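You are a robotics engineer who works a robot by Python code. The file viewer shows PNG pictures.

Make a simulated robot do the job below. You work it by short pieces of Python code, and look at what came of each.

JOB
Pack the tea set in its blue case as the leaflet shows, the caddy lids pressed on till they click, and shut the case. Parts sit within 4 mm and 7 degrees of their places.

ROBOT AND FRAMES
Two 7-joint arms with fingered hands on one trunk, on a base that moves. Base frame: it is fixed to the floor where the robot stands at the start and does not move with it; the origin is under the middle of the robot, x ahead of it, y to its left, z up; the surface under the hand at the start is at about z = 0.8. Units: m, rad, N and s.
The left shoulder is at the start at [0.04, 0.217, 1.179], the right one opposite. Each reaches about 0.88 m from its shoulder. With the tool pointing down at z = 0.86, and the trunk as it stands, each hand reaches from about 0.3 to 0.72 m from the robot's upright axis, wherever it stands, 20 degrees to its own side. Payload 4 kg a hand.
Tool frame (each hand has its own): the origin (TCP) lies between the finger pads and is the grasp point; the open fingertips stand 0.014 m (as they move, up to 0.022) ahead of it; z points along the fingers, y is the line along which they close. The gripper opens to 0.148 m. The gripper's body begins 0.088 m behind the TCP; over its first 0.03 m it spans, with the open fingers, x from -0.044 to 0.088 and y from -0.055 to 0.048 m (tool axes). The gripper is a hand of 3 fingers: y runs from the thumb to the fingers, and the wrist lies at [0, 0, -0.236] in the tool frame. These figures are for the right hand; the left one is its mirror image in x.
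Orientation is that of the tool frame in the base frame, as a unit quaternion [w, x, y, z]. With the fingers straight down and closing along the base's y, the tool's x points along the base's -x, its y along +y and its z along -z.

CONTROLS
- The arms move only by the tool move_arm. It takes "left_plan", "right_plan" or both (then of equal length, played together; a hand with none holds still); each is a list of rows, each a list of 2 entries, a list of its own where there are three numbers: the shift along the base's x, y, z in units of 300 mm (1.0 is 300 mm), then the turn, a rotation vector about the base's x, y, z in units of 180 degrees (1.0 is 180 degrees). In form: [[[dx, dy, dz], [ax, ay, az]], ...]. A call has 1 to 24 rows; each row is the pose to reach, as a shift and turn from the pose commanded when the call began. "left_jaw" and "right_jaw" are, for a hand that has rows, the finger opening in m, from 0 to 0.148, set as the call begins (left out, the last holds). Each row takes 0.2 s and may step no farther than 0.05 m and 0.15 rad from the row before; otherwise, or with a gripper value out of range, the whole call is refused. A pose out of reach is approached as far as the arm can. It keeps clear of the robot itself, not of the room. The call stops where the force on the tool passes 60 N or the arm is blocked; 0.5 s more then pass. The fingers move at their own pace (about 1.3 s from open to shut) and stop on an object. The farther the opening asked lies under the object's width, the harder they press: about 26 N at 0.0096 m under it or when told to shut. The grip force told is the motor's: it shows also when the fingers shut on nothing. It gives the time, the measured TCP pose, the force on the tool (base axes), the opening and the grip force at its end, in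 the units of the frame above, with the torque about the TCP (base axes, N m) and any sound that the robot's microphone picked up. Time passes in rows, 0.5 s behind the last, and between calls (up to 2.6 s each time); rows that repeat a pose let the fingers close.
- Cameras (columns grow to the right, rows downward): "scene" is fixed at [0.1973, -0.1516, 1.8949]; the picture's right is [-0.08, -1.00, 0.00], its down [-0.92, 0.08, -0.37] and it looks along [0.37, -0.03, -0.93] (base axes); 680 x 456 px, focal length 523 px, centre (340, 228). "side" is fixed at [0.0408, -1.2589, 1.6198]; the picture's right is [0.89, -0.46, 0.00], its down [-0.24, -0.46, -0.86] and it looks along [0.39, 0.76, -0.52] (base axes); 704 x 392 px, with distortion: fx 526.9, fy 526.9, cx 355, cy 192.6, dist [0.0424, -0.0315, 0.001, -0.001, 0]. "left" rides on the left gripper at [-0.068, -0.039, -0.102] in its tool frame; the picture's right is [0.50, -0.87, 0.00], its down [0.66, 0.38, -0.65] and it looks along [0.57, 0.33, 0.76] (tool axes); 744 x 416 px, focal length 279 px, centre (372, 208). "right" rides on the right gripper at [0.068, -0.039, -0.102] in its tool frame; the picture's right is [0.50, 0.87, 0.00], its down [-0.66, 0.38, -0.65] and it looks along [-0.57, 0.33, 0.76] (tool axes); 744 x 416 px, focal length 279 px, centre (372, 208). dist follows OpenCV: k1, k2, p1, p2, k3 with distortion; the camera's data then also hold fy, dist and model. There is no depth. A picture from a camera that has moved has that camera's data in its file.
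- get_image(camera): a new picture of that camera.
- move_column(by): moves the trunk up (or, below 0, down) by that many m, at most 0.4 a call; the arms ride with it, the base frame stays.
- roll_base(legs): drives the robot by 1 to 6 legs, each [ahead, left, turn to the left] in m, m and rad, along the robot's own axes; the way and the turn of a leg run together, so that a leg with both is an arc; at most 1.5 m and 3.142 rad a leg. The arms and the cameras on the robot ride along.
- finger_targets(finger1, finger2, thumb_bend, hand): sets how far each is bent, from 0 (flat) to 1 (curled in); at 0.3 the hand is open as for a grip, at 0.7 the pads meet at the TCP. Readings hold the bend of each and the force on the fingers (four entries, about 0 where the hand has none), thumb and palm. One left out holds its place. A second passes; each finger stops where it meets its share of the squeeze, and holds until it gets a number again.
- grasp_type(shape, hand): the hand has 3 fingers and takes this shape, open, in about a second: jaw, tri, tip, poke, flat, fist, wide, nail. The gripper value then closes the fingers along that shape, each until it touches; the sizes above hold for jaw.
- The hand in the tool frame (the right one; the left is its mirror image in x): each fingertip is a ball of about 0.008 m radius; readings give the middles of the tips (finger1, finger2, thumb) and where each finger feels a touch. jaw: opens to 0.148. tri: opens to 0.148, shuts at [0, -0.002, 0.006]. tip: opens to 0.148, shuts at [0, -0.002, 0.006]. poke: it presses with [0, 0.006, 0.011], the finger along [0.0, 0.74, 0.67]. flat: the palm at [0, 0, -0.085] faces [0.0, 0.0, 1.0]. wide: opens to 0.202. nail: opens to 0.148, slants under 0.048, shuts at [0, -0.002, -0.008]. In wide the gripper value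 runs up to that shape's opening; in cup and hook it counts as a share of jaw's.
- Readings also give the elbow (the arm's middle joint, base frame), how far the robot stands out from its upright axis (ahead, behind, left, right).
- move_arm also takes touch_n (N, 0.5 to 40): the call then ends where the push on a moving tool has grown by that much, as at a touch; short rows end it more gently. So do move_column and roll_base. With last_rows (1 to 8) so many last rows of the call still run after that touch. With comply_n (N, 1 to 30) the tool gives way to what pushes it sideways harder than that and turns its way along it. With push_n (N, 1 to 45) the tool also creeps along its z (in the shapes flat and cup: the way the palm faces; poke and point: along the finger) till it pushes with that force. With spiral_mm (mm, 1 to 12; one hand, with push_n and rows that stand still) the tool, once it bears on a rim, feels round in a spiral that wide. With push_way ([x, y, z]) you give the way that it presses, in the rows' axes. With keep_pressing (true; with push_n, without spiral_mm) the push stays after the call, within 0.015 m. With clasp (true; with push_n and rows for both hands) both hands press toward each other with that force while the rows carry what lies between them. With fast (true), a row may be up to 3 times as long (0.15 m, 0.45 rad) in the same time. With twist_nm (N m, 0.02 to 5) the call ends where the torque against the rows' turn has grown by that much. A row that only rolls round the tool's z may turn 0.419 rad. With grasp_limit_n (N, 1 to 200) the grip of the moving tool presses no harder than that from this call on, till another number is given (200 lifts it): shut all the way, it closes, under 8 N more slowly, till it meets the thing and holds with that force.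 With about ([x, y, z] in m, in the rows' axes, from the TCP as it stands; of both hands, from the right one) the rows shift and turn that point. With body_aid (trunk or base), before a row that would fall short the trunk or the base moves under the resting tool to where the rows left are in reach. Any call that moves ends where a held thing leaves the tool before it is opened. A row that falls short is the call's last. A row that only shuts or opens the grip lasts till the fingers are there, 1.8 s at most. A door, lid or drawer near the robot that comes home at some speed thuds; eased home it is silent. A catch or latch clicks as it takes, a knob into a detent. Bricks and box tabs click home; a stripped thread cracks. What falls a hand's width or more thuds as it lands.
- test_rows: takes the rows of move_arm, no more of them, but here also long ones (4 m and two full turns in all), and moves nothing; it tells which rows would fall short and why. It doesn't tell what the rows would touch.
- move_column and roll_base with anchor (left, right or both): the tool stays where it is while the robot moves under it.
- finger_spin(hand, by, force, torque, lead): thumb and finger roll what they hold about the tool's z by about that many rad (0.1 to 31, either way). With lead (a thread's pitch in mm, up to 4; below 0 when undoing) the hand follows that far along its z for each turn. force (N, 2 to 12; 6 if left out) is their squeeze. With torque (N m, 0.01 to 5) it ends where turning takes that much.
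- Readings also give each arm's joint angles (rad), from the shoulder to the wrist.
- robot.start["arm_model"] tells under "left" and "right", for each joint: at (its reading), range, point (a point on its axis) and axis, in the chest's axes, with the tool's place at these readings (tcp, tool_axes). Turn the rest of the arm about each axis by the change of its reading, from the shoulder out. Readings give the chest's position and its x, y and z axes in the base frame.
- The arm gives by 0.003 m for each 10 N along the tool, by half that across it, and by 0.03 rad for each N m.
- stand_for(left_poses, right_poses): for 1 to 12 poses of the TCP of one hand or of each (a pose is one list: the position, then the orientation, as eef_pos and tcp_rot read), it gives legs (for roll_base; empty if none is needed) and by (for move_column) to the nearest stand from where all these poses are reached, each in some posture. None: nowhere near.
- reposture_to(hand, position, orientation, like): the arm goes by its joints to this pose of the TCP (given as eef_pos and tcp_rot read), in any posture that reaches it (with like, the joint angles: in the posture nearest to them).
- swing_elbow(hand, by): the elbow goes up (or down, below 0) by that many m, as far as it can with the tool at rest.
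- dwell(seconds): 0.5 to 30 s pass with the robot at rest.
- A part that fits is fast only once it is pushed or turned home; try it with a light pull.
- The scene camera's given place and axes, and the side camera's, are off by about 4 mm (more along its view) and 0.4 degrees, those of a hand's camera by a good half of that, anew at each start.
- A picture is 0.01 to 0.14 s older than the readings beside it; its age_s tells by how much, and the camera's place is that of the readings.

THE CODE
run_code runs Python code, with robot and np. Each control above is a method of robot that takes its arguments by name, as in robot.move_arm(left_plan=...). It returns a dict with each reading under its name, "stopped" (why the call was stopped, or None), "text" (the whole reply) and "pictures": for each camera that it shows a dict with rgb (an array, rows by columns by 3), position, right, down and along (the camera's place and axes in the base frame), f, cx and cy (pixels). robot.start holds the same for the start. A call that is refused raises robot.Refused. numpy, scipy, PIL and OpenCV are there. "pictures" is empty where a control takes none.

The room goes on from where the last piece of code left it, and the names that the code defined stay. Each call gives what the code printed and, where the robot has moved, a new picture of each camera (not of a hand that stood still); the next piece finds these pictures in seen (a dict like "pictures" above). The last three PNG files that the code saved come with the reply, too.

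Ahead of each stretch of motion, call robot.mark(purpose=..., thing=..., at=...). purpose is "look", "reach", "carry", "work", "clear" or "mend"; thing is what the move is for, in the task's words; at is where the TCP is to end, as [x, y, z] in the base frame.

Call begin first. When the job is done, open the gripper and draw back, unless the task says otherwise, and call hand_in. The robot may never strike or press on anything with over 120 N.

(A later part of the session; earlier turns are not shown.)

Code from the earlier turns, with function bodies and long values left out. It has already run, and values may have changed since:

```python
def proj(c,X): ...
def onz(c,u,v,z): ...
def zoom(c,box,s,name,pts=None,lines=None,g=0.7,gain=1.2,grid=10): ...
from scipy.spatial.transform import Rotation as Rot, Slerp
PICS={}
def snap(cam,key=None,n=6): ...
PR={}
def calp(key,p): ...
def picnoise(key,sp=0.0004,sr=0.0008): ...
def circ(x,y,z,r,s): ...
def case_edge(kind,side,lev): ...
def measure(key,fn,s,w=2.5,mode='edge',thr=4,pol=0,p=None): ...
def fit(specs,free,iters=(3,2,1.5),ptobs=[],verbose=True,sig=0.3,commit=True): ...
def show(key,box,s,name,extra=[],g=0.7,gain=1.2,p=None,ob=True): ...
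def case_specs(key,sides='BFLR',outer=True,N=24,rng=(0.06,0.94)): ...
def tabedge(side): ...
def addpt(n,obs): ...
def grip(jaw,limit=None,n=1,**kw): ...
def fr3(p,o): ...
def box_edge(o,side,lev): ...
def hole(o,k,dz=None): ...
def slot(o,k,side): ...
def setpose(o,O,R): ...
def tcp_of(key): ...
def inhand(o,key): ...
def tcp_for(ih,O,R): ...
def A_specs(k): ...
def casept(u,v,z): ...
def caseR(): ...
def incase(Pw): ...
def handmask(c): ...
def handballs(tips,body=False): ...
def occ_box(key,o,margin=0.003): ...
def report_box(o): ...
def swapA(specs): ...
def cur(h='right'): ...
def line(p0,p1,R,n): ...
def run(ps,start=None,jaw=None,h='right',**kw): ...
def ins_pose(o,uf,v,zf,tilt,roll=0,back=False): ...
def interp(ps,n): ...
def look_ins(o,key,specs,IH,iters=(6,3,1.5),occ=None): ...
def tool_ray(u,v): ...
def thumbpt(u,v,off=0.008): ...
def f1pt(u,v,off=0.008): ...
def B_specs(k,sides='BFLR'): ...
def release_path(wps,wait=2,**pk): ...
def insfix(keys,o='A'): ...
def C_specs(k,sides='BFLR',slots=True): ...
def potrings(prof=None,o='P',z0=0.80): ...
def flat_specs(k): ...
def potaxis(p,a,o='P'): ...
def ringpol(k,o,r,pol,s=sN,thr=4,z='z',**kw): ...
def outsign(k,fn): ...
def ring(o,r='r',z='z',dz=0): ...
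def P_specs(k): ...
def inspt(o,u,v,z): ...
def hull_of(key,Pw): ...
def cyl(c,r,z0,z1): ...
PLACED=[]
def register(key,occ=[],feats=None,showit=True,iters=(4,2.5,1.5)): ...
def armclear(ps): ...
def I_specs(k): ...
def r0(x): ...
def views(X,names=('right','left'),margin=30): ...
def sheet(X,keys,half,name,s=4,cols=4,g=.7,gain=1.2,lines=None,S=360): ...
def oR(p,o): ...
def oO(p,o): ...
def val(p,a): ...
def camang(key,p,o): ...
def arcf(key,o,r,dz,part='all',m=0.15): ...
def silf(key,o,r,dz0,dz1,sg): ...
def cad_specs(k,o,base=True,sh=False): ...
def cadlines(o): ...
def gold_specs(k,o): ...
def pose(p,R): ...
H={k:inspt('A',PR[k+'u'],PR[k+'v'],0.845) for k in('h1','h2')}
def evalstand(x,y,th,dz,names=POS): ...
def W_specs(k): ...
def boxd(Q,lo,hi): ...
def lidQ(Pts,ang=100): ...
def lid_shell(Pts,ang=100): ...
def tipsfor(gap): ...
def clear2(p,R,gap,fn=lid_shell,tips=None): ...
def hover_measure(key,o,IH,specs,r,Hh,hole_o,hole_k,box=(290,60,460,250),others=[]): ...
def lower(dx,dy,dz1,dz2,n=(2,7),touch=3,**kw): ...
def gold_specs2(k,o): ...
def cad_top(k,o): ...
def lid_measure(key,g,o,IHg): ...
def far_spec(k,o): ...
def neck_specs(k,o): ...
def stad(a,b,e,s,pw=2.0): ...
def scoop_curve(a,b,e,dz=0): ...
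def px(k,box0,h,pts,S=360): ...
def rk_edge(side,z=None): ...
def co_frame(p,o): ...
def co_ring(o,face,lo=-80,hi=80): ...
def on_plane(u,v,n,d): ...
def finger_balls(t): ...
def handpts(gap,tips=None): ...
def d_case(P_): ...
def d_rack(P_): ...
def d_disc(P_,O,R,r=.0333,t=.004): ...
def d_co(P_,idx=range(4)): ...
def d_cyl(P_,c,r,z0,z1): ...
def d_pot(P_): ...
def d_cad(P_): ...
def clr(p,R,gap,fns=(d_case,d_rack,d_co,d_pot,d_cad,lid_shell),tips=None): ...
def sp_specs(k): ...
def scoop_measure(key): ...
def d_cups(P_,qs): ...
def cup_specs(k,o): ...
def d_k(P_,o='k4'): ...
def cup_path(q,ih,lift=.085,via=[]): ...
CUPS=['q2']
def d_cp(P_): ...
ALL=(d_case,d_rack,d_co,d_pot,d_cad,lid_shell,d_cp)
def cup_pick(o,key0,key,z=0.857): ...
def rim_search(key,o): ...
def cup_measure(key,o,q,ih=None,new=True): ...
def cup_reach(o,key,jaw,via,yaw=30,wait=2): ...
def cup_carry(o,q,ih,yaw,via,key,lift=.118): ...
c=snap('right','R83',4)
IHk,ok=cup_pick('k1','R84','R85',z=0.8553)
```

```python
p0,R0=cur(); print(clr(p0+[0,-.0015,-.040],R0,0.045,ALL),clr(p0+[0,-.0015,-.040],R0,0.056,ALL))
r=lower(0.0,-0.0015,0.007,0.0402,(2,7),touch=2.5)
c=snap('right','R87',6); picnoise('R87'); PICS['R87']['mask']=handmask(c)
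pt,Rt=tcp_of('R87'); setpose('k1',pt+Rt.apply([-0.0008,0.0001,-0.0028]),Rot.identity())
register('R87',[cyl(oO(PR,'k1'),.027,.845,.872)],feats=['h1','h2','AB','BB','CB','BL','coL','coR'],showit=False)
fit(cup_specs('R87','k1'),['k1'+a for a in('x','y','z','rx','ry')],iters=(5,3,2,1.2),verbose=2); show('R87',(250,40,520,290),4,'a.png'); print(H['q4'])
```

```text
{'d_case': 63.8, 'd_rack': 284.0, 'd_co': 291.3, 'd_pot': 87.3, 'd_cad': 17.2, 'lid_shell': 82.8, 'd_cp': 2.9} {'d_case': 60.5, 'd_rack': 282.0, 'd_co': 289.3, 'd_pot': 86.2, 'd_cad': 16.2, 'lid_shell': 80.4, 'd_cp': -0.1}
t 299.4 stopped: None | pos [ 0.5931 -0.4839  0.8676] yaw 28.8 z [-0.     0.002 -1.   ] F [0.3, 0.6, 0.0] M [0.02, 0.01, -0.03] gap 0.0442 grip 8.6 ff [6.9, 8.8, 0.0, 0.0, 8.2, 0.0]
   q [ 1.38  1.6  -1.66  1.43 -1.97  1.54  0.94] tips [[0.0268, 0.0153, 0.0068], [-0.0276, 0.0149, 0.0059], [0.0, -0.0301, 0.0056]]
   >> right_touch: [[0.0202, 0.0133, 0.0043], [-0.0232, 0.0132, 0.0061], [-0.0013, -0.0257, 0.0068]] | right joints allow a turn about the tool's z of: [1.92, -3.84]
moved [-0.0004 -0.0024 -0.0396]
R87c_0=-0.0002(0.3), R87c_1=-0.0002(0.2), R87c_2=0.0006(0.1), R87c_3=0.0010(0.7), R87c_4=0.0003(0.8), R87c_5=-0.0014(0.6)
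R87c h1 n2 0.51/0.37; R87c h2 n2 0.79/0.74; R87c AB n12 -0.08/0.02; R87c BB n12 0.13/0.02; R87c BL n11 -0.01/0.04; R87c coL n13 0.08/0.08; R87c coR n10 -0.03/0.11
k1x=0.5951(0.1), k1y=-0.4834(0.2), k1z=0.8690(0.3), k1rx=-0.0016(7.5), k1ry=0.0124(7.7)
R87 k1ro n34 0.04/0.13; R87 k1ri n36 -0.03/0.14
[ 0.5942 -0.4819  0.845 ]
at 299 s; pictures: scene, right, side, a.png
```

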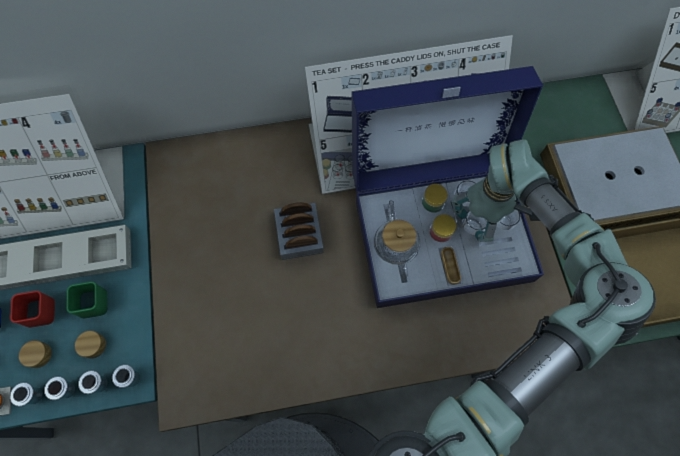

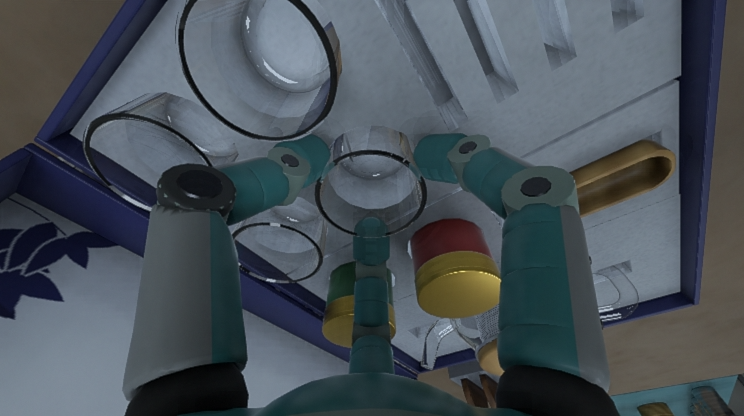

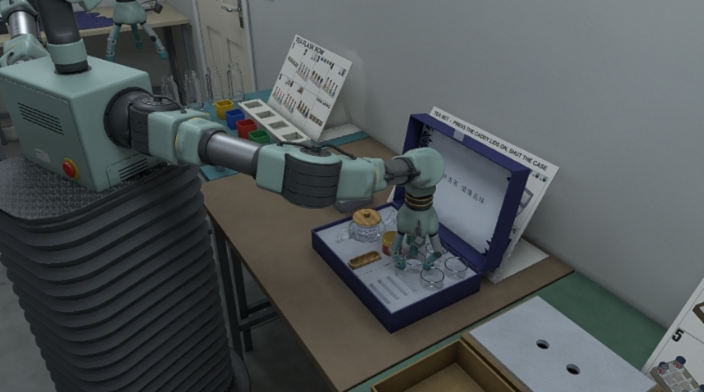

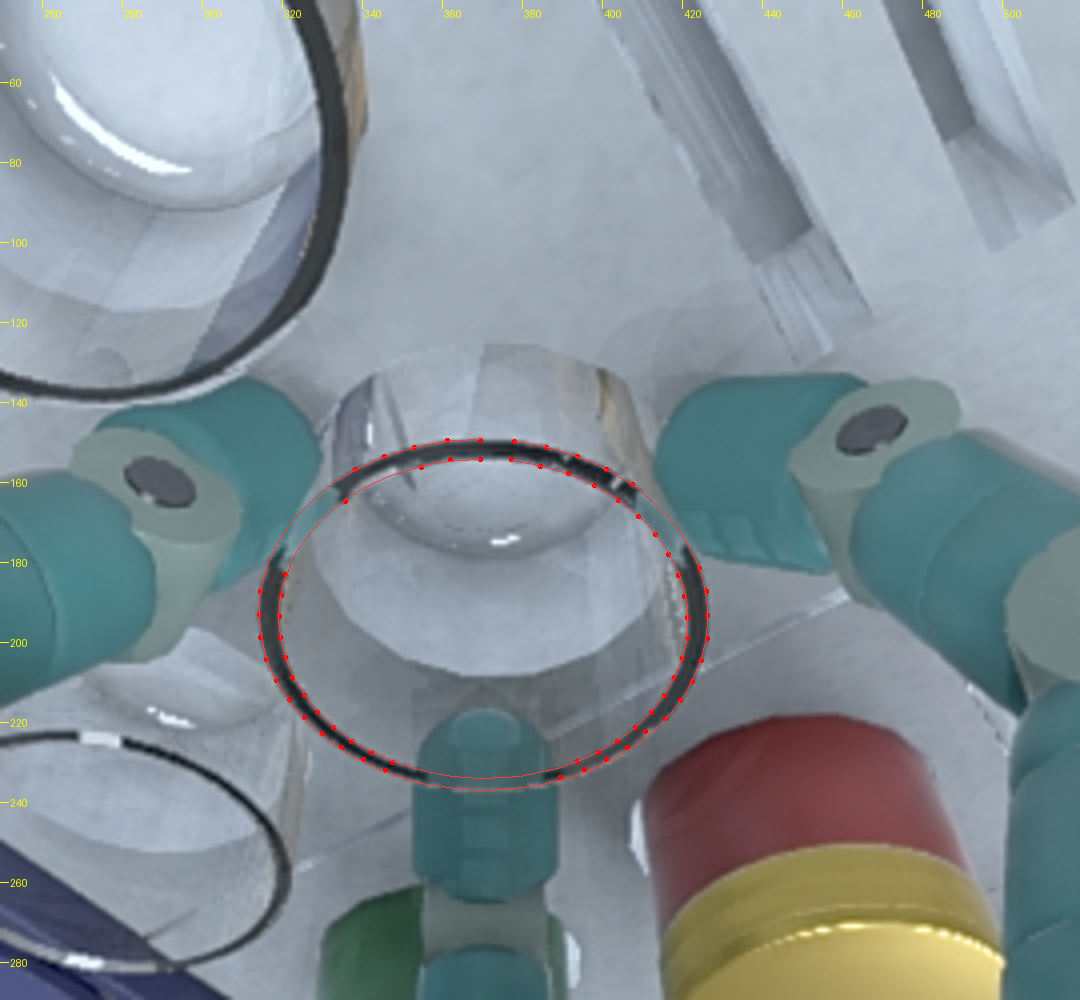

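```python
print({k:round(float(PR[k]),4) for k in PR if k[:2] in('t1','t2','t3','t4','co','c0','c1','c2','c3','rk')})
X=inspt('C',-0.07,0,.845); print(X); print(views(X,margin=10)); print(views(np.array([0.62,-0.10,0.85])))
```

```text
{'t1u': -0.0352, 't1v': -0.0003, 't1W': 0.0072, 't1L': 0.0727, 't2u': -0.0585, 't2v': -0.0002, 't2W': 0.0064, 't2L': 0.0721, 't3u': -0.081, 't3v': -0.0, 't3W': 0.0073, 't3L': 0.0724, 't4u': -0.1038, 't4v': -0.0001, 't4W': 0.008, 't4L': 0.0721, 'rkx': 0.6195, 'rky': -0.1012, 'rkz': 0.8351, 'rka': 0.0863, 'rkrx': 0.0, 'rkry': 0.0, 'rkA': 0.0523, 'rkB': 0.0461, 'coR': 0.0332, 'coT': 0.008, 'c0x': 0.5817, 'c0y': -0.1072, 'c0z': 0.8425, 'c0a': 0.0863, 'c0t': 0.0174, 'c1x': 0.609, 'c1y': -0.1047, 'c1z': 0.8424, 'c1a': 0.0863, 'c1t': -0.0354, 'c2x': 0.6349, 'c2y': -0.1025, 'c2z': 0.8425, 'c2a': 0.0863, 'c2t': -0.0362, 'c3x': 0.6607, 'c3y': -0.1001, 'c3z': 0.8423, 'c3a': 0.0863, 'c3t': -0.0366}
[ 0.5137 -0.5226  0.845 ]
[('R0', 206, 66, np.float64(0.362)), ('R2', 523, 85, np.float64(0.438)), ('R3', 422, 362, np.float64(0.419)), ('R41', 247, 264, np.float64(0.235)), ('R42', 235, 296, np.float64(0.214)), ('R67', 111, 35, np.float64(0.107)), ('R68', 98, 40, np.float64(0.103)), ('R70', 158, 141, np.float64(0.142)), ('R71', 171, 121, np.float64(0.135)), ('R78', 727, 81, np.float64(0.117)), ('R81', 502, 164, np.float64(0.19)), ('R82', 534, 199, np.float64(0.154)), ('R83', 535, 200, np.float64(0.154))]
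[('R0', 421, 232, np.float64(0.557)), ('R1', 378, 197, np.float64(0.499)), ('R2', 302, 175, np.float64(0.596)), ('R3', 126, 275, np.float64(0.383)), ('R6', 598, 331, np.float64(0.314)), ('R7', 606, 351, np.float64(0.299)), ('R8', 613, 366, np.float64(0.289)), ('R13', 517, 291, np.float64(0.274)), ('R14', 536, 340, np.float64(0.242)), ('R15', 545, 269, np.float64(0.352)), ('R16', 537, 291, np.float64(0.298)), ('R17', 514, 255, np.float64(0.329)), ('R25', 503, 195, np.float64(0.319)), ('R29', 514, 294, np.float64(0.276)), ('R30', 528, 334, np.float64(0.245)), ('R31', 531, 334, np.float64(0.246)), ('R34', 500, 248, np.float64(0.318)), ('R35', 520, 295, np.float64(0.274)), ('R36', 474, 260, np.float64(0.336)), ('R39', 487, 278, np.float64(0.304)), ('R40', 492, 299, np.float64(0.287)), ('R43', 643, 272, np.float64(0.272)), ('R44', 681, 309, np.float64(0.242)), ('R45', 354, 295, np.float64(0.265)), ('R46', 352, 332, np.float64(0.24)), ('R47', 578, 302, np.float64(0.311)), ('R48', 582, 310, np.float64(0.308)), ('R49', 602, 343, np.float64(0.281)), ('R52', 649, 275, np.float64(0.269)), ('R53', 656, 287, np.float64(0.26)), ('R54', 665, 298, np.float64(0.252)), ('R55', 665, 298, np.float64(0.252)), ('R56', 664, 293, np.float64(0.255)), ('R57', 140, 373, np.float64(0.247)), ('R59', 585, 312, np.float64(0.306)), ('R60', 587, 320, np.float64(0.3)), ('R61', 596, 331, np.float64(0.29)), ('R62', 479, 293, np.float64(0.173)), ('R63', 494, 327, np.float64(0.158)), ('R64', 377, 364, np.float64(0.2)), ('R65', 377, 377, np.float64(0.193)), ('R66', 375, 376, np.float64(0.194)), ('R67', 535, 371, np.float64(0.318)), ('R68', 533, 379, np.float64(0.315)), ('R73', 541, 348, np.float64(0.371)), ('R74', 555, 383, np.float64(0.344)), ('R77', 577, 355, np.float64(0.4)), ('R86', 494, 359, np.float64(0.396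))]
at 299 s; pictures: none, as the robot has not moved
```

```python
sheet(X,['R70','R71','R81','R82','R78','R87'],0.06,'a.png',cols=3,S=600,g=1.0,gain=1.3)
sheet(np.array([0.62,-0.10,0.85]),['R62','R63','R14','R54','R45','R44'],0.07,'b.png',cols=3,S=600,g=.6,gain=1.4)
zoom(PICS['R83'],(440,60,700,330),5,'c.png',g=1.0,gain=1.4,grid=20)
```

```text
at 299 s; pictures: a.png, b.png, c.png
```

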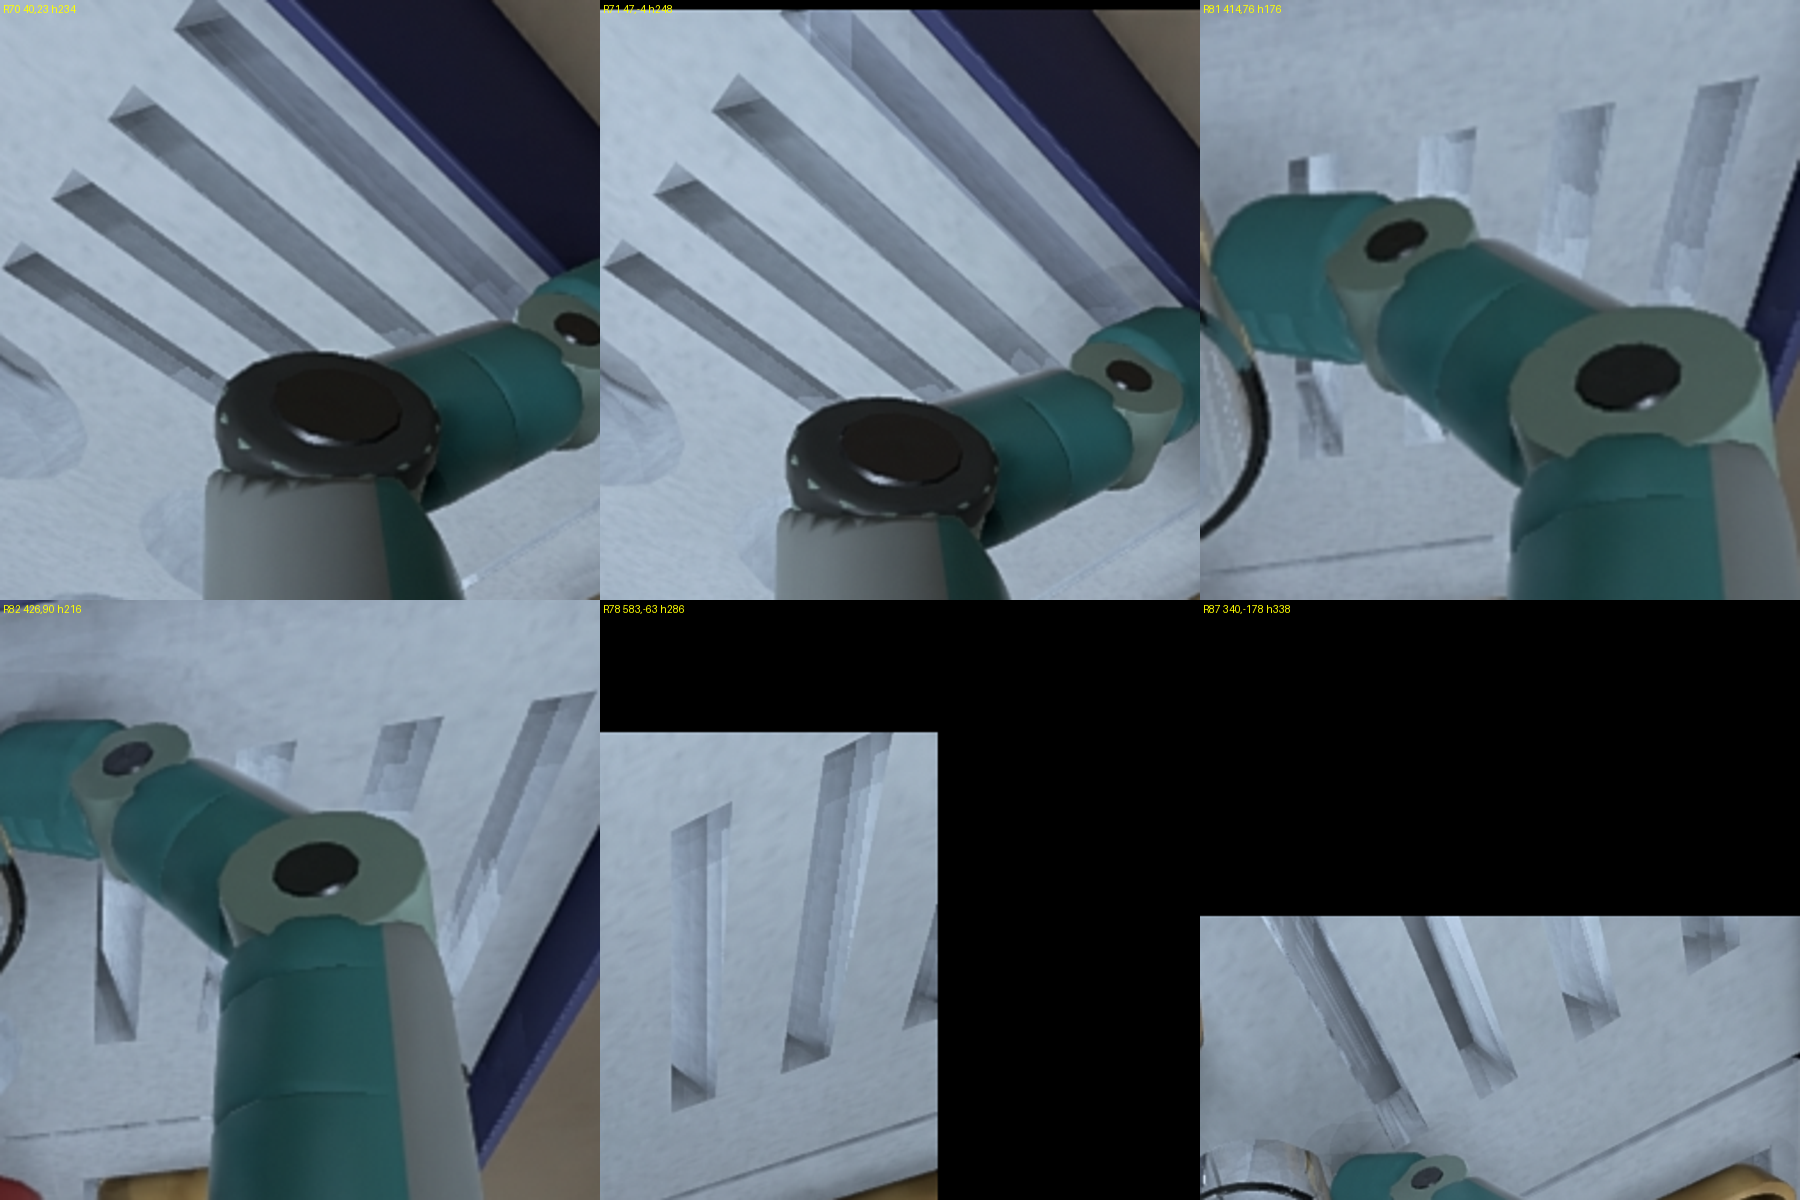

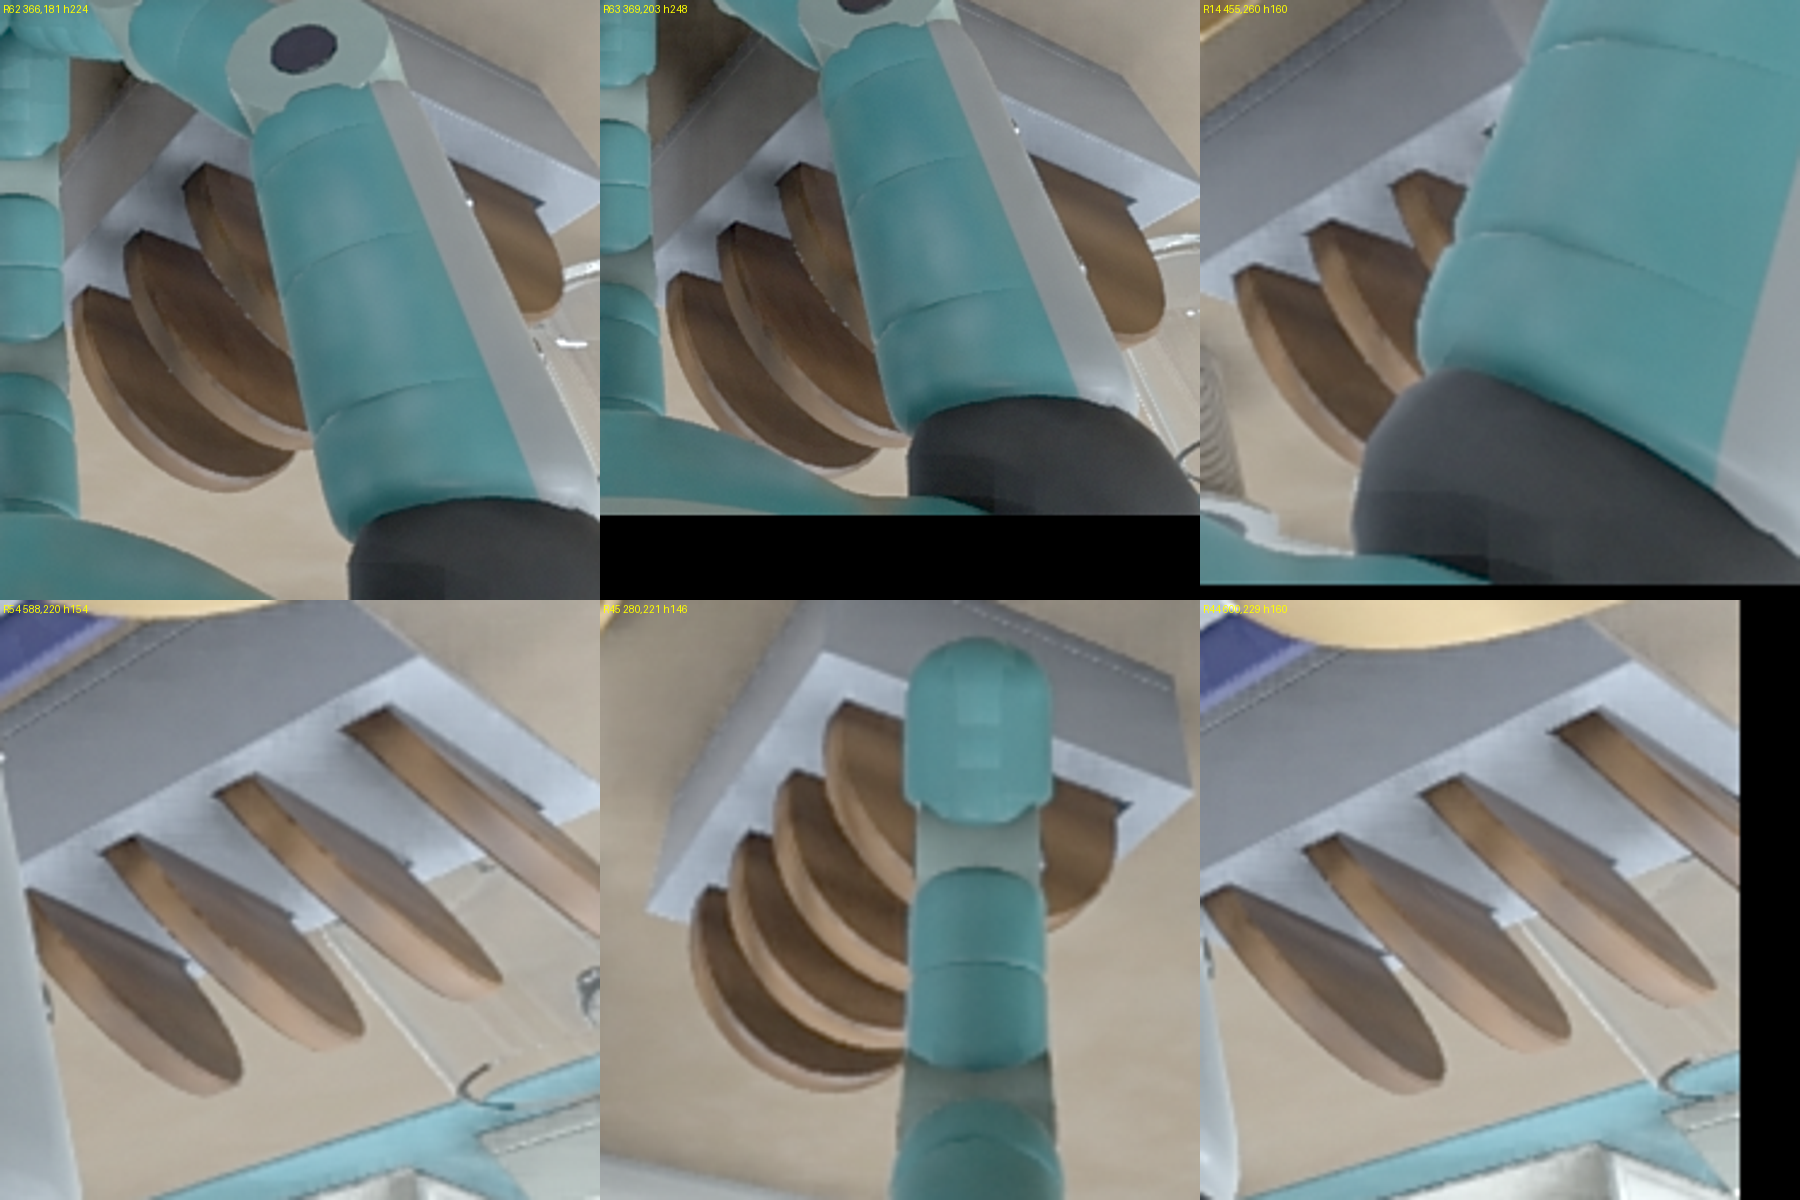

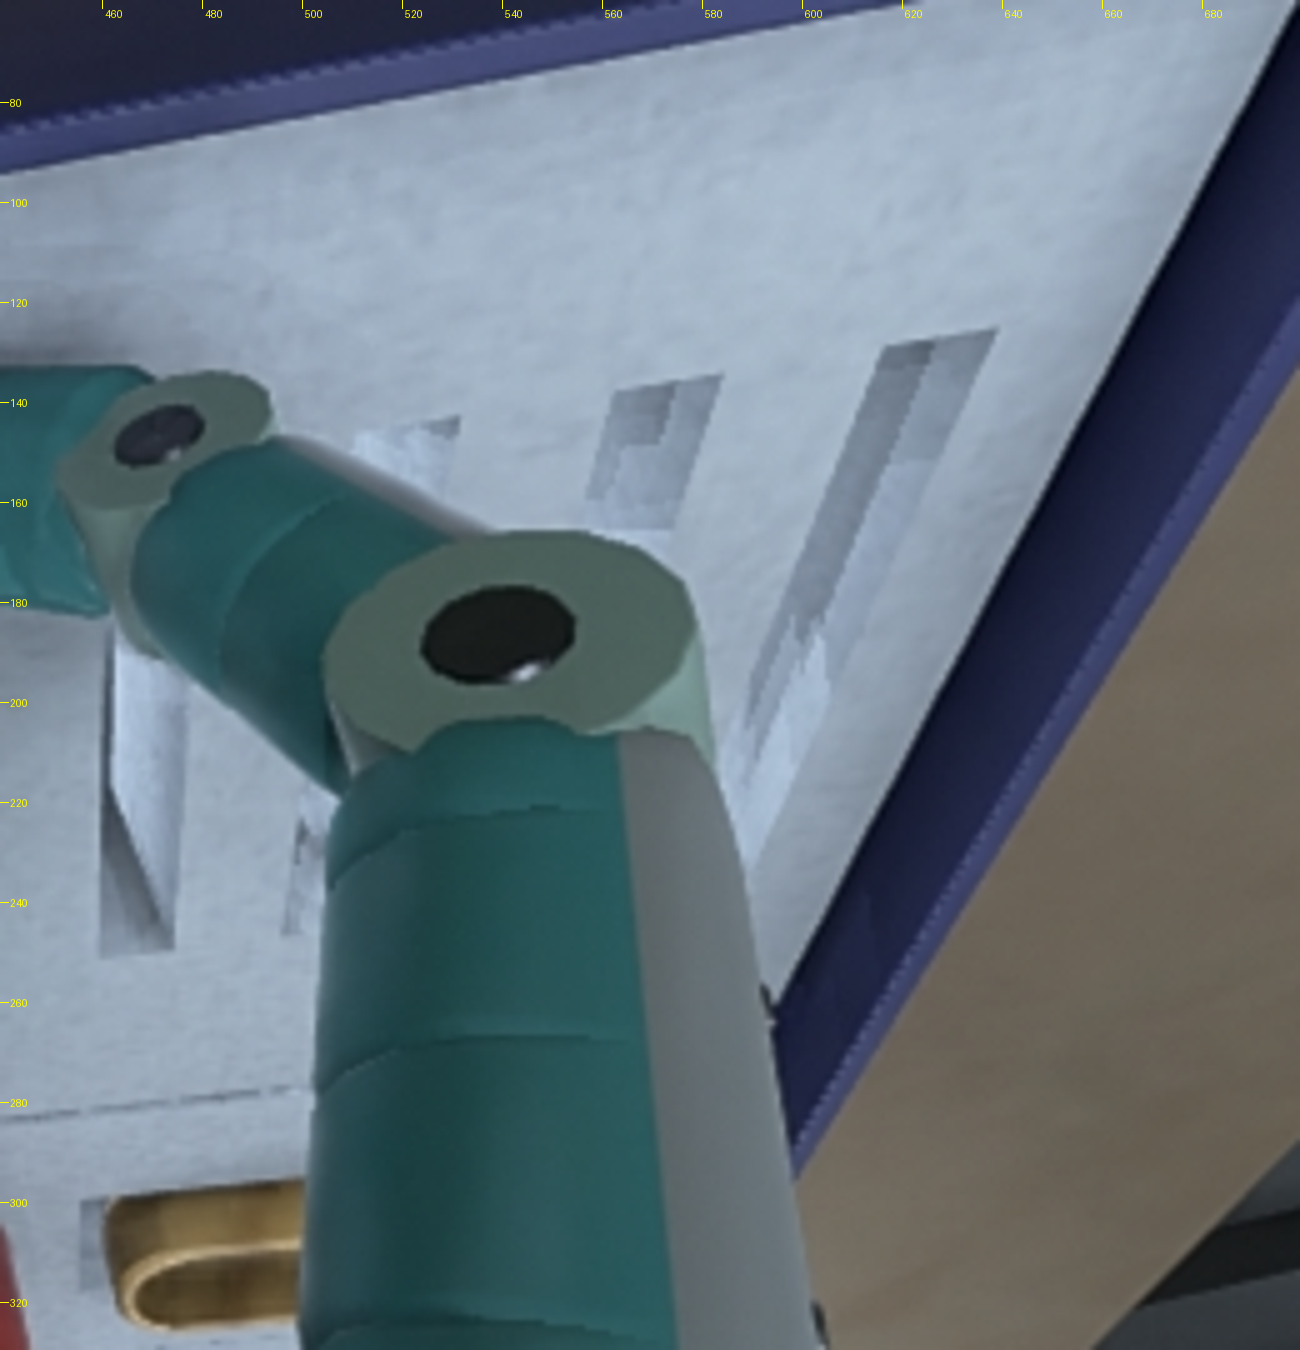

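```python
picnoise('R83'); PICS['R83']['mask']=handmask(PICS['R83'])
register('R83',[cyl(H['q3'],.027,.845,.872)],feats=['h1','h2','AB','BB','CB','BL','coL','coR','q4'],showit=False)
OC,RC=fr3(PR,'C'); print(OC,PR['Ca'])
def inC(P_): return RC.inv().apply(np.array(P_)-OC)
def pts_on(key,uv,z=.845): 
    c=calp(key,PR); return np.array([inC(onz(c,u,v,z)) for u,v in uv])
print(pts_on('R83',[(459.7,250.8),(474.3,249.3),(510.5,145.5),(531.6,142.6),(562.6,137.6),(583.8,134.2),(616.4,128.8),(639.2,125.2)])*1000)
f=234/600; print(pts_on('R70',[(40+u*f-.5,23+v*f-.5) for u,v in [(3,268),(24,241),(52,198),(73,168),(108,119),(135,86),(174,29)]])*1000)
f=286/600; print(pts_on('R78',[(583+u*f-.5,-63+v*f-.5) for u,v in [(71,232),(132,202),(71,513),(116,497),(225,158),(181,473),(230,456),(303,430)]])*1000)
zoom(PICS['R87'],(370,0,670,140),6,'a.png',g=1.0,gain=1.4,grid=20)
zoom(PICS['R86'],(370,0,560,110),8,'b.png',g=1.0,gain=1.4,grid=10)
zoom(PICS['R54'],(590,235,744,355),10,'c.png',g=.6,gain=1.4,grid=10)
```

```text
R83c_0=0.0006(0.2), R83c_1=-0.0004(0.1), R83c_2=-0.0002(0.2), R83c_3=0.0011(0.7), R83c_4=0.0012(0.9), R83c_5=-0.0012(0.7)
R83c q4 n12 0.15/0.31; R83c AB n14 0.09/0.02; R83c CB n3 -0.11/0.00; R83c coR n28 0.06/0.14
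[ 0.5835 -0.517   0.845 ] 0.0805420086059334
[[ -30.3354   34.9176    0.    ]
 [ -39.6163   35.2241    0.    ]
 [ -52.9365  -37.9249    0.    ]
 [ -62.5185  -37.6194    0.    ]
 [ -76.2577  -37.5765    0.    ]
 [ -85.465   -37.5375    0.    ]
 [ -99.3004  -37.5692    0.    ]
 [-108.802   -37.4987    0.    ]]
[[-29.9633 -36.5503   0.    ]
 [-39.5283 -36.3891   0.    ]
 [-53.0167 -36.702    0.    ]
 [-62.0442 -36.7614   0.    ]
 [-75.921  -36.7856   0.    ]
 [-85.1083 -36.4835   0.    ]
 [-98.8992 -36.6735   0.    ]]
[[-29.8578 -37.3935   0.    ]
 [-39.4112 -37.3916   0.    ]
 [-29.7064  35.2547   0.    ]
 [-39.5011  35.304    0.    ]
 [-53.0212 -37.0849   0.    ]
 [-52.9276  35.0706   0.    ]
 [-62.5699  35.2654   0.    ]
 [-76.1727  35.3244   0.    ]]
at 299 s; pictures: a.png, b.png, c.png
```

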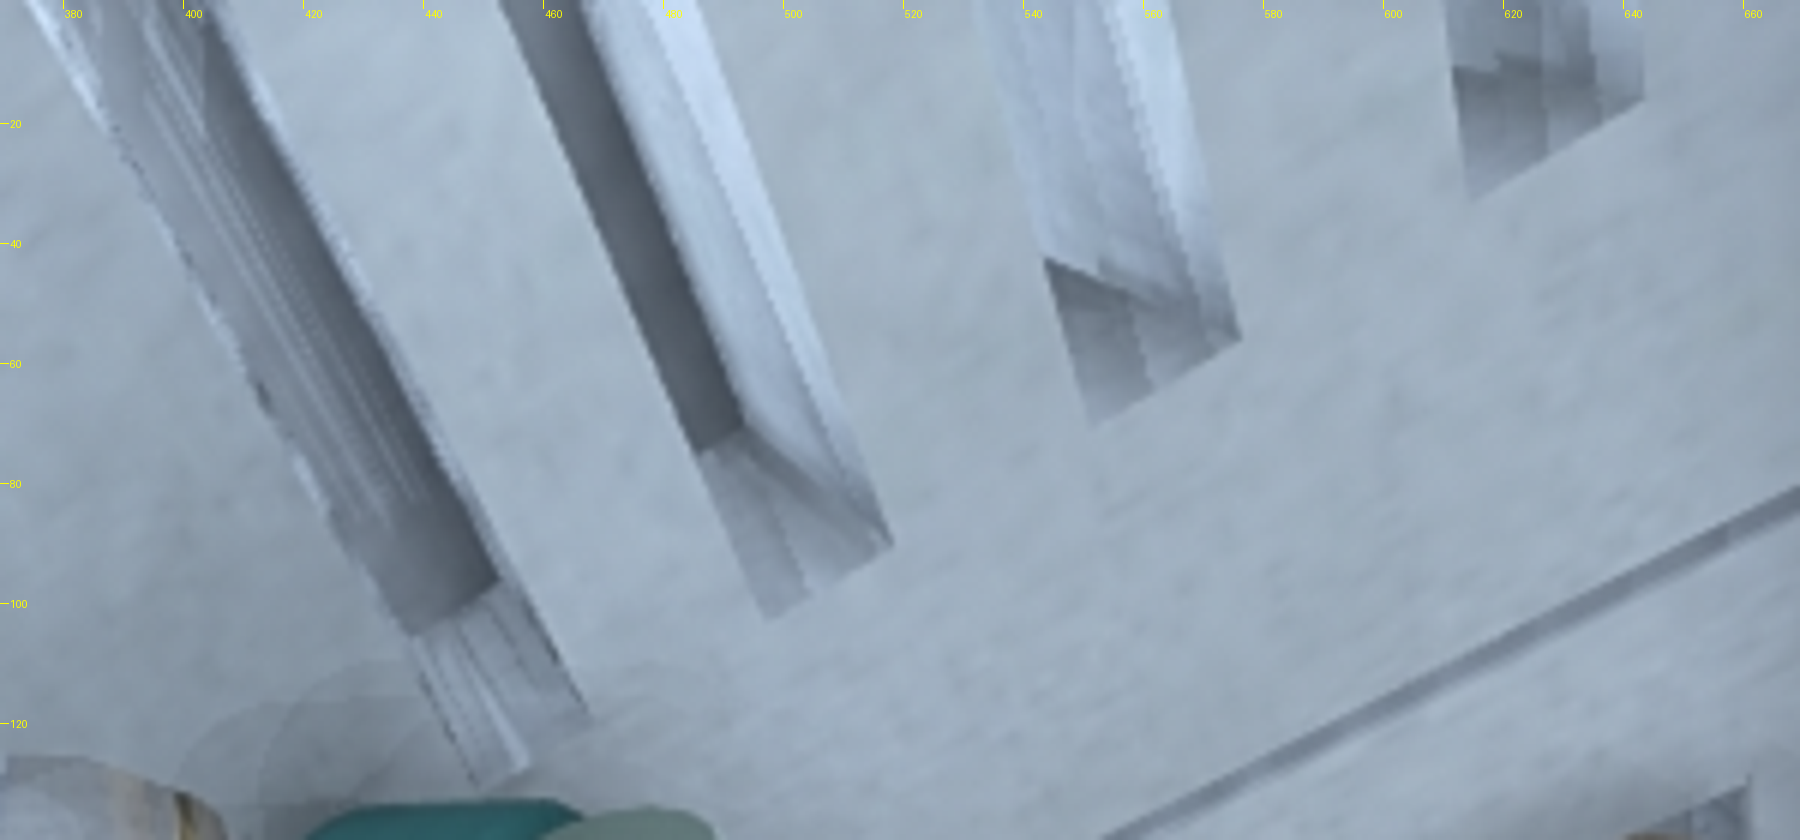

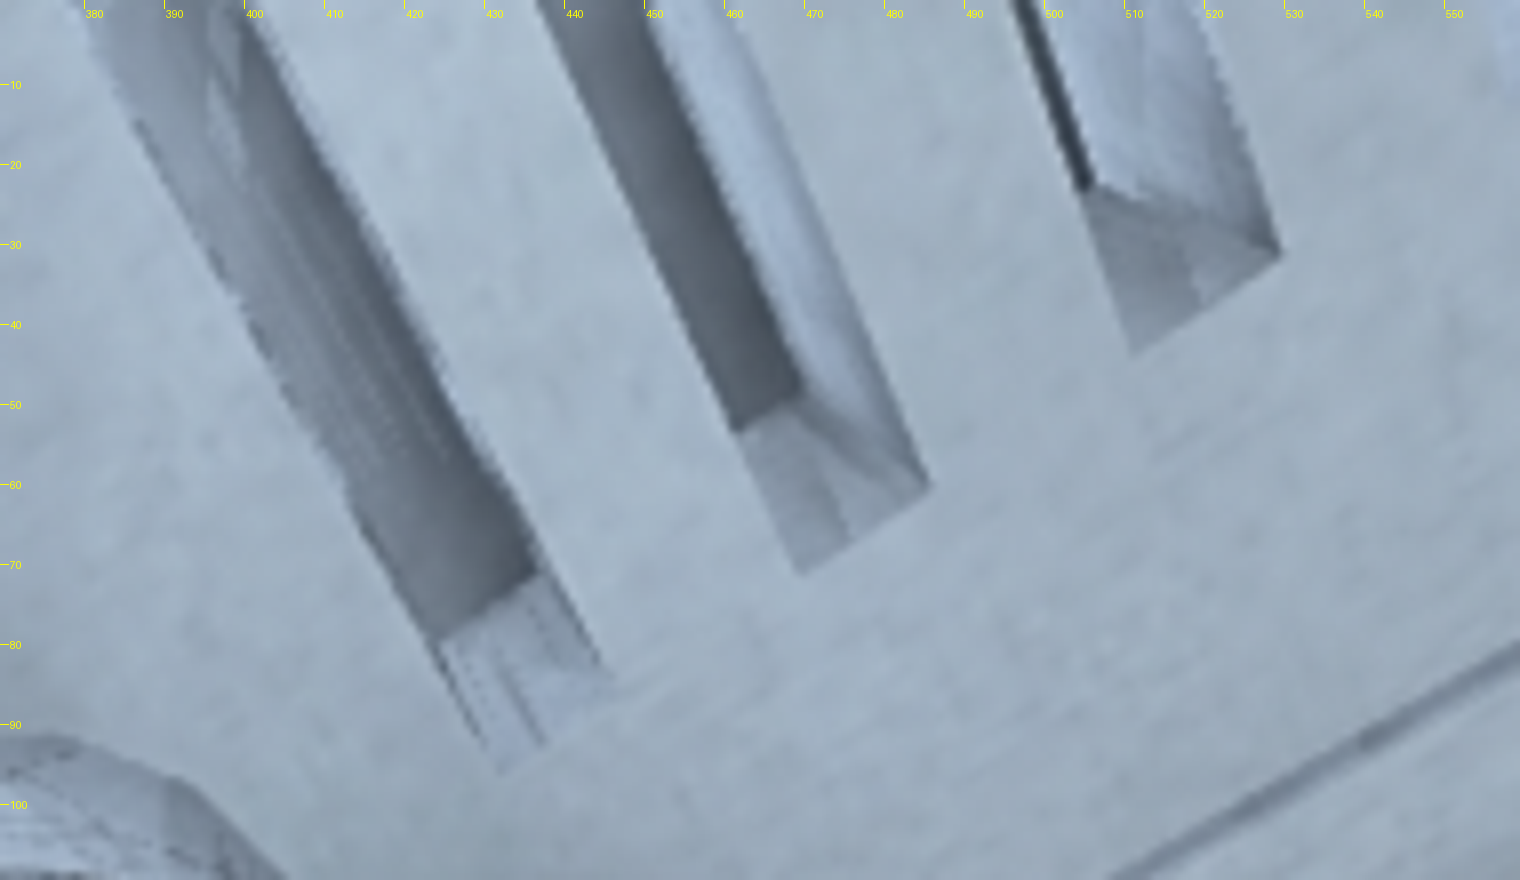

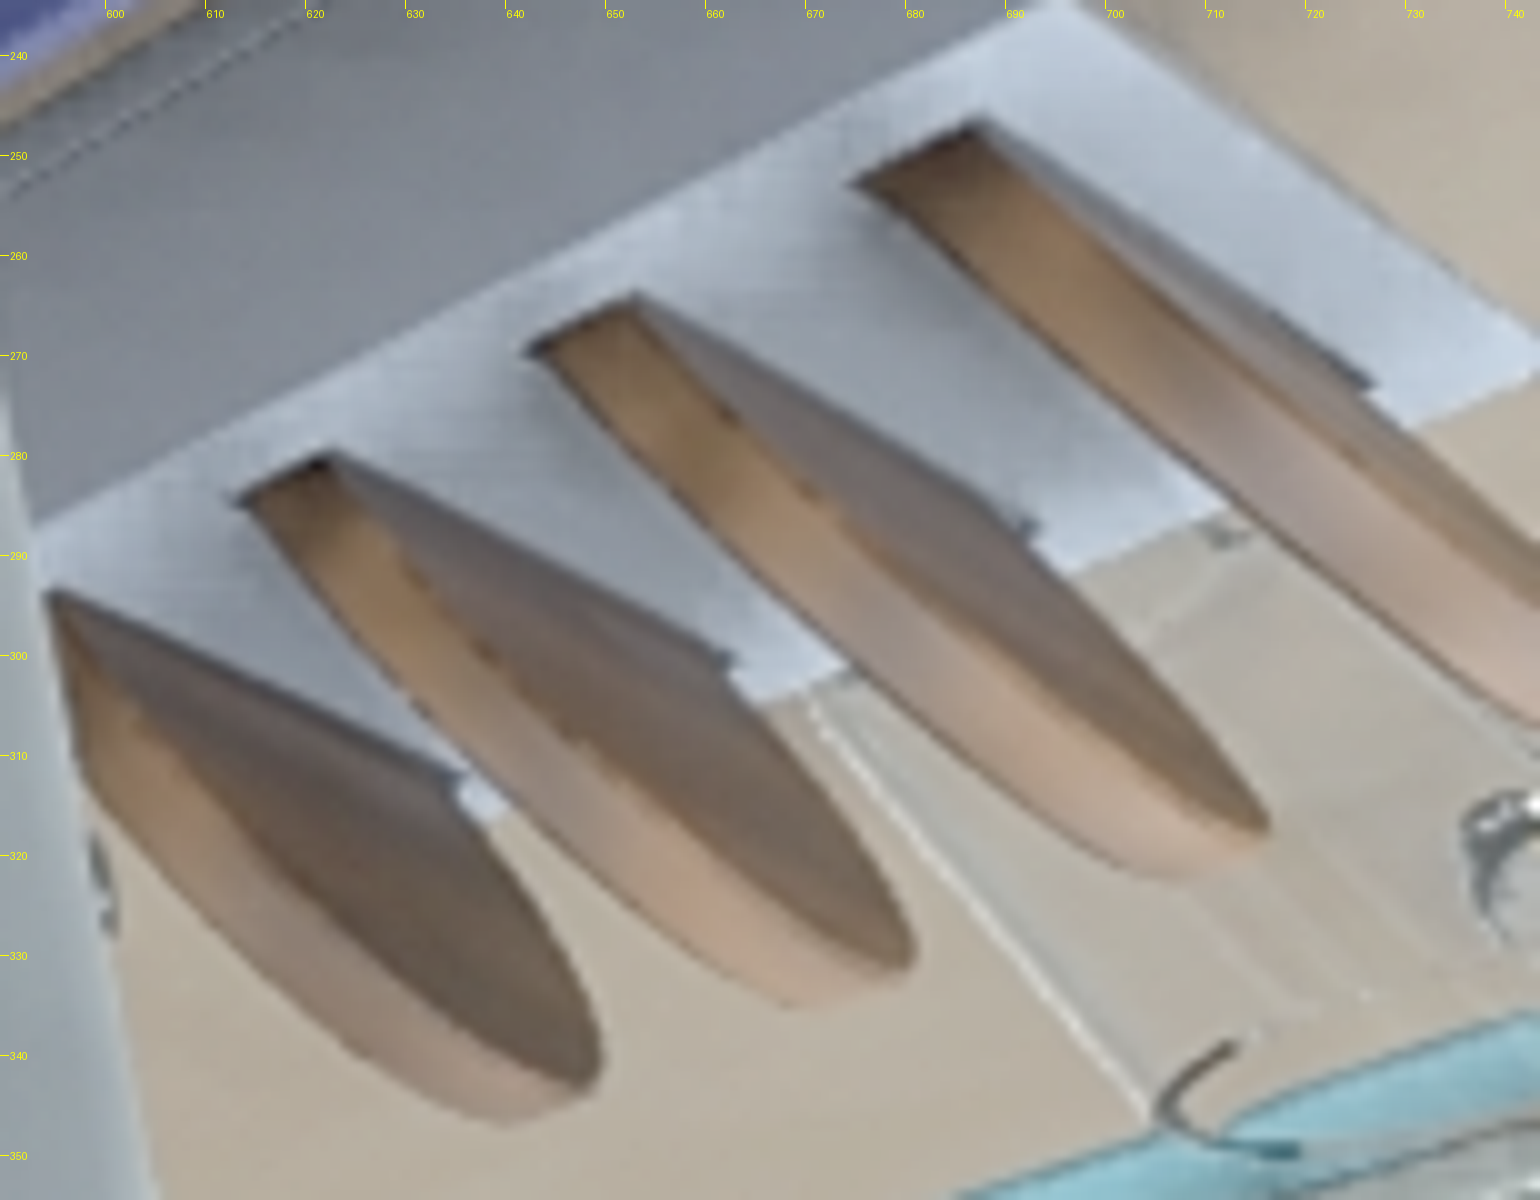

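```python
def depth_of(key,top,bot):
    c=calp(key,PR); T=onz(c,*top,.845); zs=np.linspace(.80,.845,451); e=[np.linalg.norm(proj(c,[T[0],T[1],z])[0]-bot) for z in zs]; i=np.argmin(e); return inC(T)*1000,zs[i],e[i]
print(depth_of('R87',(518.3,90.5),(493.3,70.5)))
print(depth_of('R86',(486,60.3),(469.7,48.3)))
print(pts_on('R87',[(449.5,130.5),(468.5,119.5),(498,103),(518.3,90.5),(551.5,70.5),(576.5,56),(614.3,33),(643.5,16)])*1000)
for k,u in zip(('t1','t2','t3','t4'),(-.0347,-.0577,-.0807,-.1038)): PR[k+'u']=u; PR[k+'v']=-.001; PR[k+'W']=.0095; PR[k+'L']=.0725
# rack slots
Or,Rr=fr3(PR,'rk'); c=calp('R54',PR)
print(np.array([Rr.inv().apply(onz(c,u,v,.835)-Or) for u,v in [(674.3,252.7),(687.7,245.7),(727.3,273),(641.7,269.7),(653,263.5),(693.5,287),(612,284.7),(622.7,279.3),(663.3,300.3)]])*1000)
s=np.linspace(0,1,40)
L=[co_ring('c%d'%i,f,-180,180)(PR,s) for i in range(4) for f in(-1,1)]
zoom(PICS['R54'],(590,235,744,355),10,'c.png',g=.6,gain=1.4,grid=10,lines=[proj(c,l) for l in L])
zoom(PICS['R62'],(385,225,500,375),8,'b.png',g=.55,gain=1.5,grid=10)
print([k for k in PICS if k[0] in 'SD'])
zoom(PICS['D84'],(315,160,385,220),16,'a.png',g=.6,gain=1.5,grid=10)
```

```text
(array([-62.0915,  36.6759,   0.    ]), np.float64(0.8128000000000001), np.float64(0.7019533305587127))
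(array([-62.2529,  36.456 ,   0.    ]), np.float64(0.8134), np.float64(0.8623412997378329))
[[ -29.7349   36.1832    0.    ]
 [ -39.2854   36.3499    0.    ]
 [ -53.0607   36.8454    0.    ]
 [ -62.0915   36.6759    0.    ]
 [ -75.7709   36.5986    0.    ]
 [ -85.2776   36.7659    0.    ]
 [ -98.6488   36.5941    0.    ]
 [-108.1502   36.7512    0.    ]]
[[-32.6592 -30.3141  -0.0728]
 [-42.6576 -30.4832  -0.0728]
 [-42.3418  43.1795  -0.0728]
 [ -6.1636 -29.9111  -0.0728]
 [-15.9519 -30.5146  -0.0728]
 [-16.1545  41.831   -0.0728]
 [ 20.6343 -30.2857  -0.0728]
 [ 10.6228 -30.1393  -0.0728]
 [ 10.6351  42.0982  -0.0728]]
['S0', 'D0', 'S1', 'S2', 'D2', 'S3', 'D3', 'S4', 'D4', 'S6', 'D6', 'S7', 'D7', 'S9', 'S10', 'D10', 'S12', 'D12', 'S15', 'D15', 'S16', 'D16', 'S18', 'D18', 'S20', 'D20', 'S21', 'D21', 'S22', 'D22', 'S23', 'D23', 'S24', 'D24', 'S25', 'D25', 'S26', 'D26', 'S29', 'D29', 'S32', 'D32', 'S34', 'D34', 'D35', 'D36', 'S36', 'D39', 'S39', 'D40', 'S41', 'D41', 'D43', 'S43', 'S45', 'D45', 'D47', 'S47', 'S50', 'D50', 'D52', 'S57', 'D57', 'D64', 'S69', 'D69', 'D71', 'D72', 'S72', 'S75', 'S79', 'D79', 'S84', 'D84']
at 299 s; pictures: c.png, b.png, a.png
```

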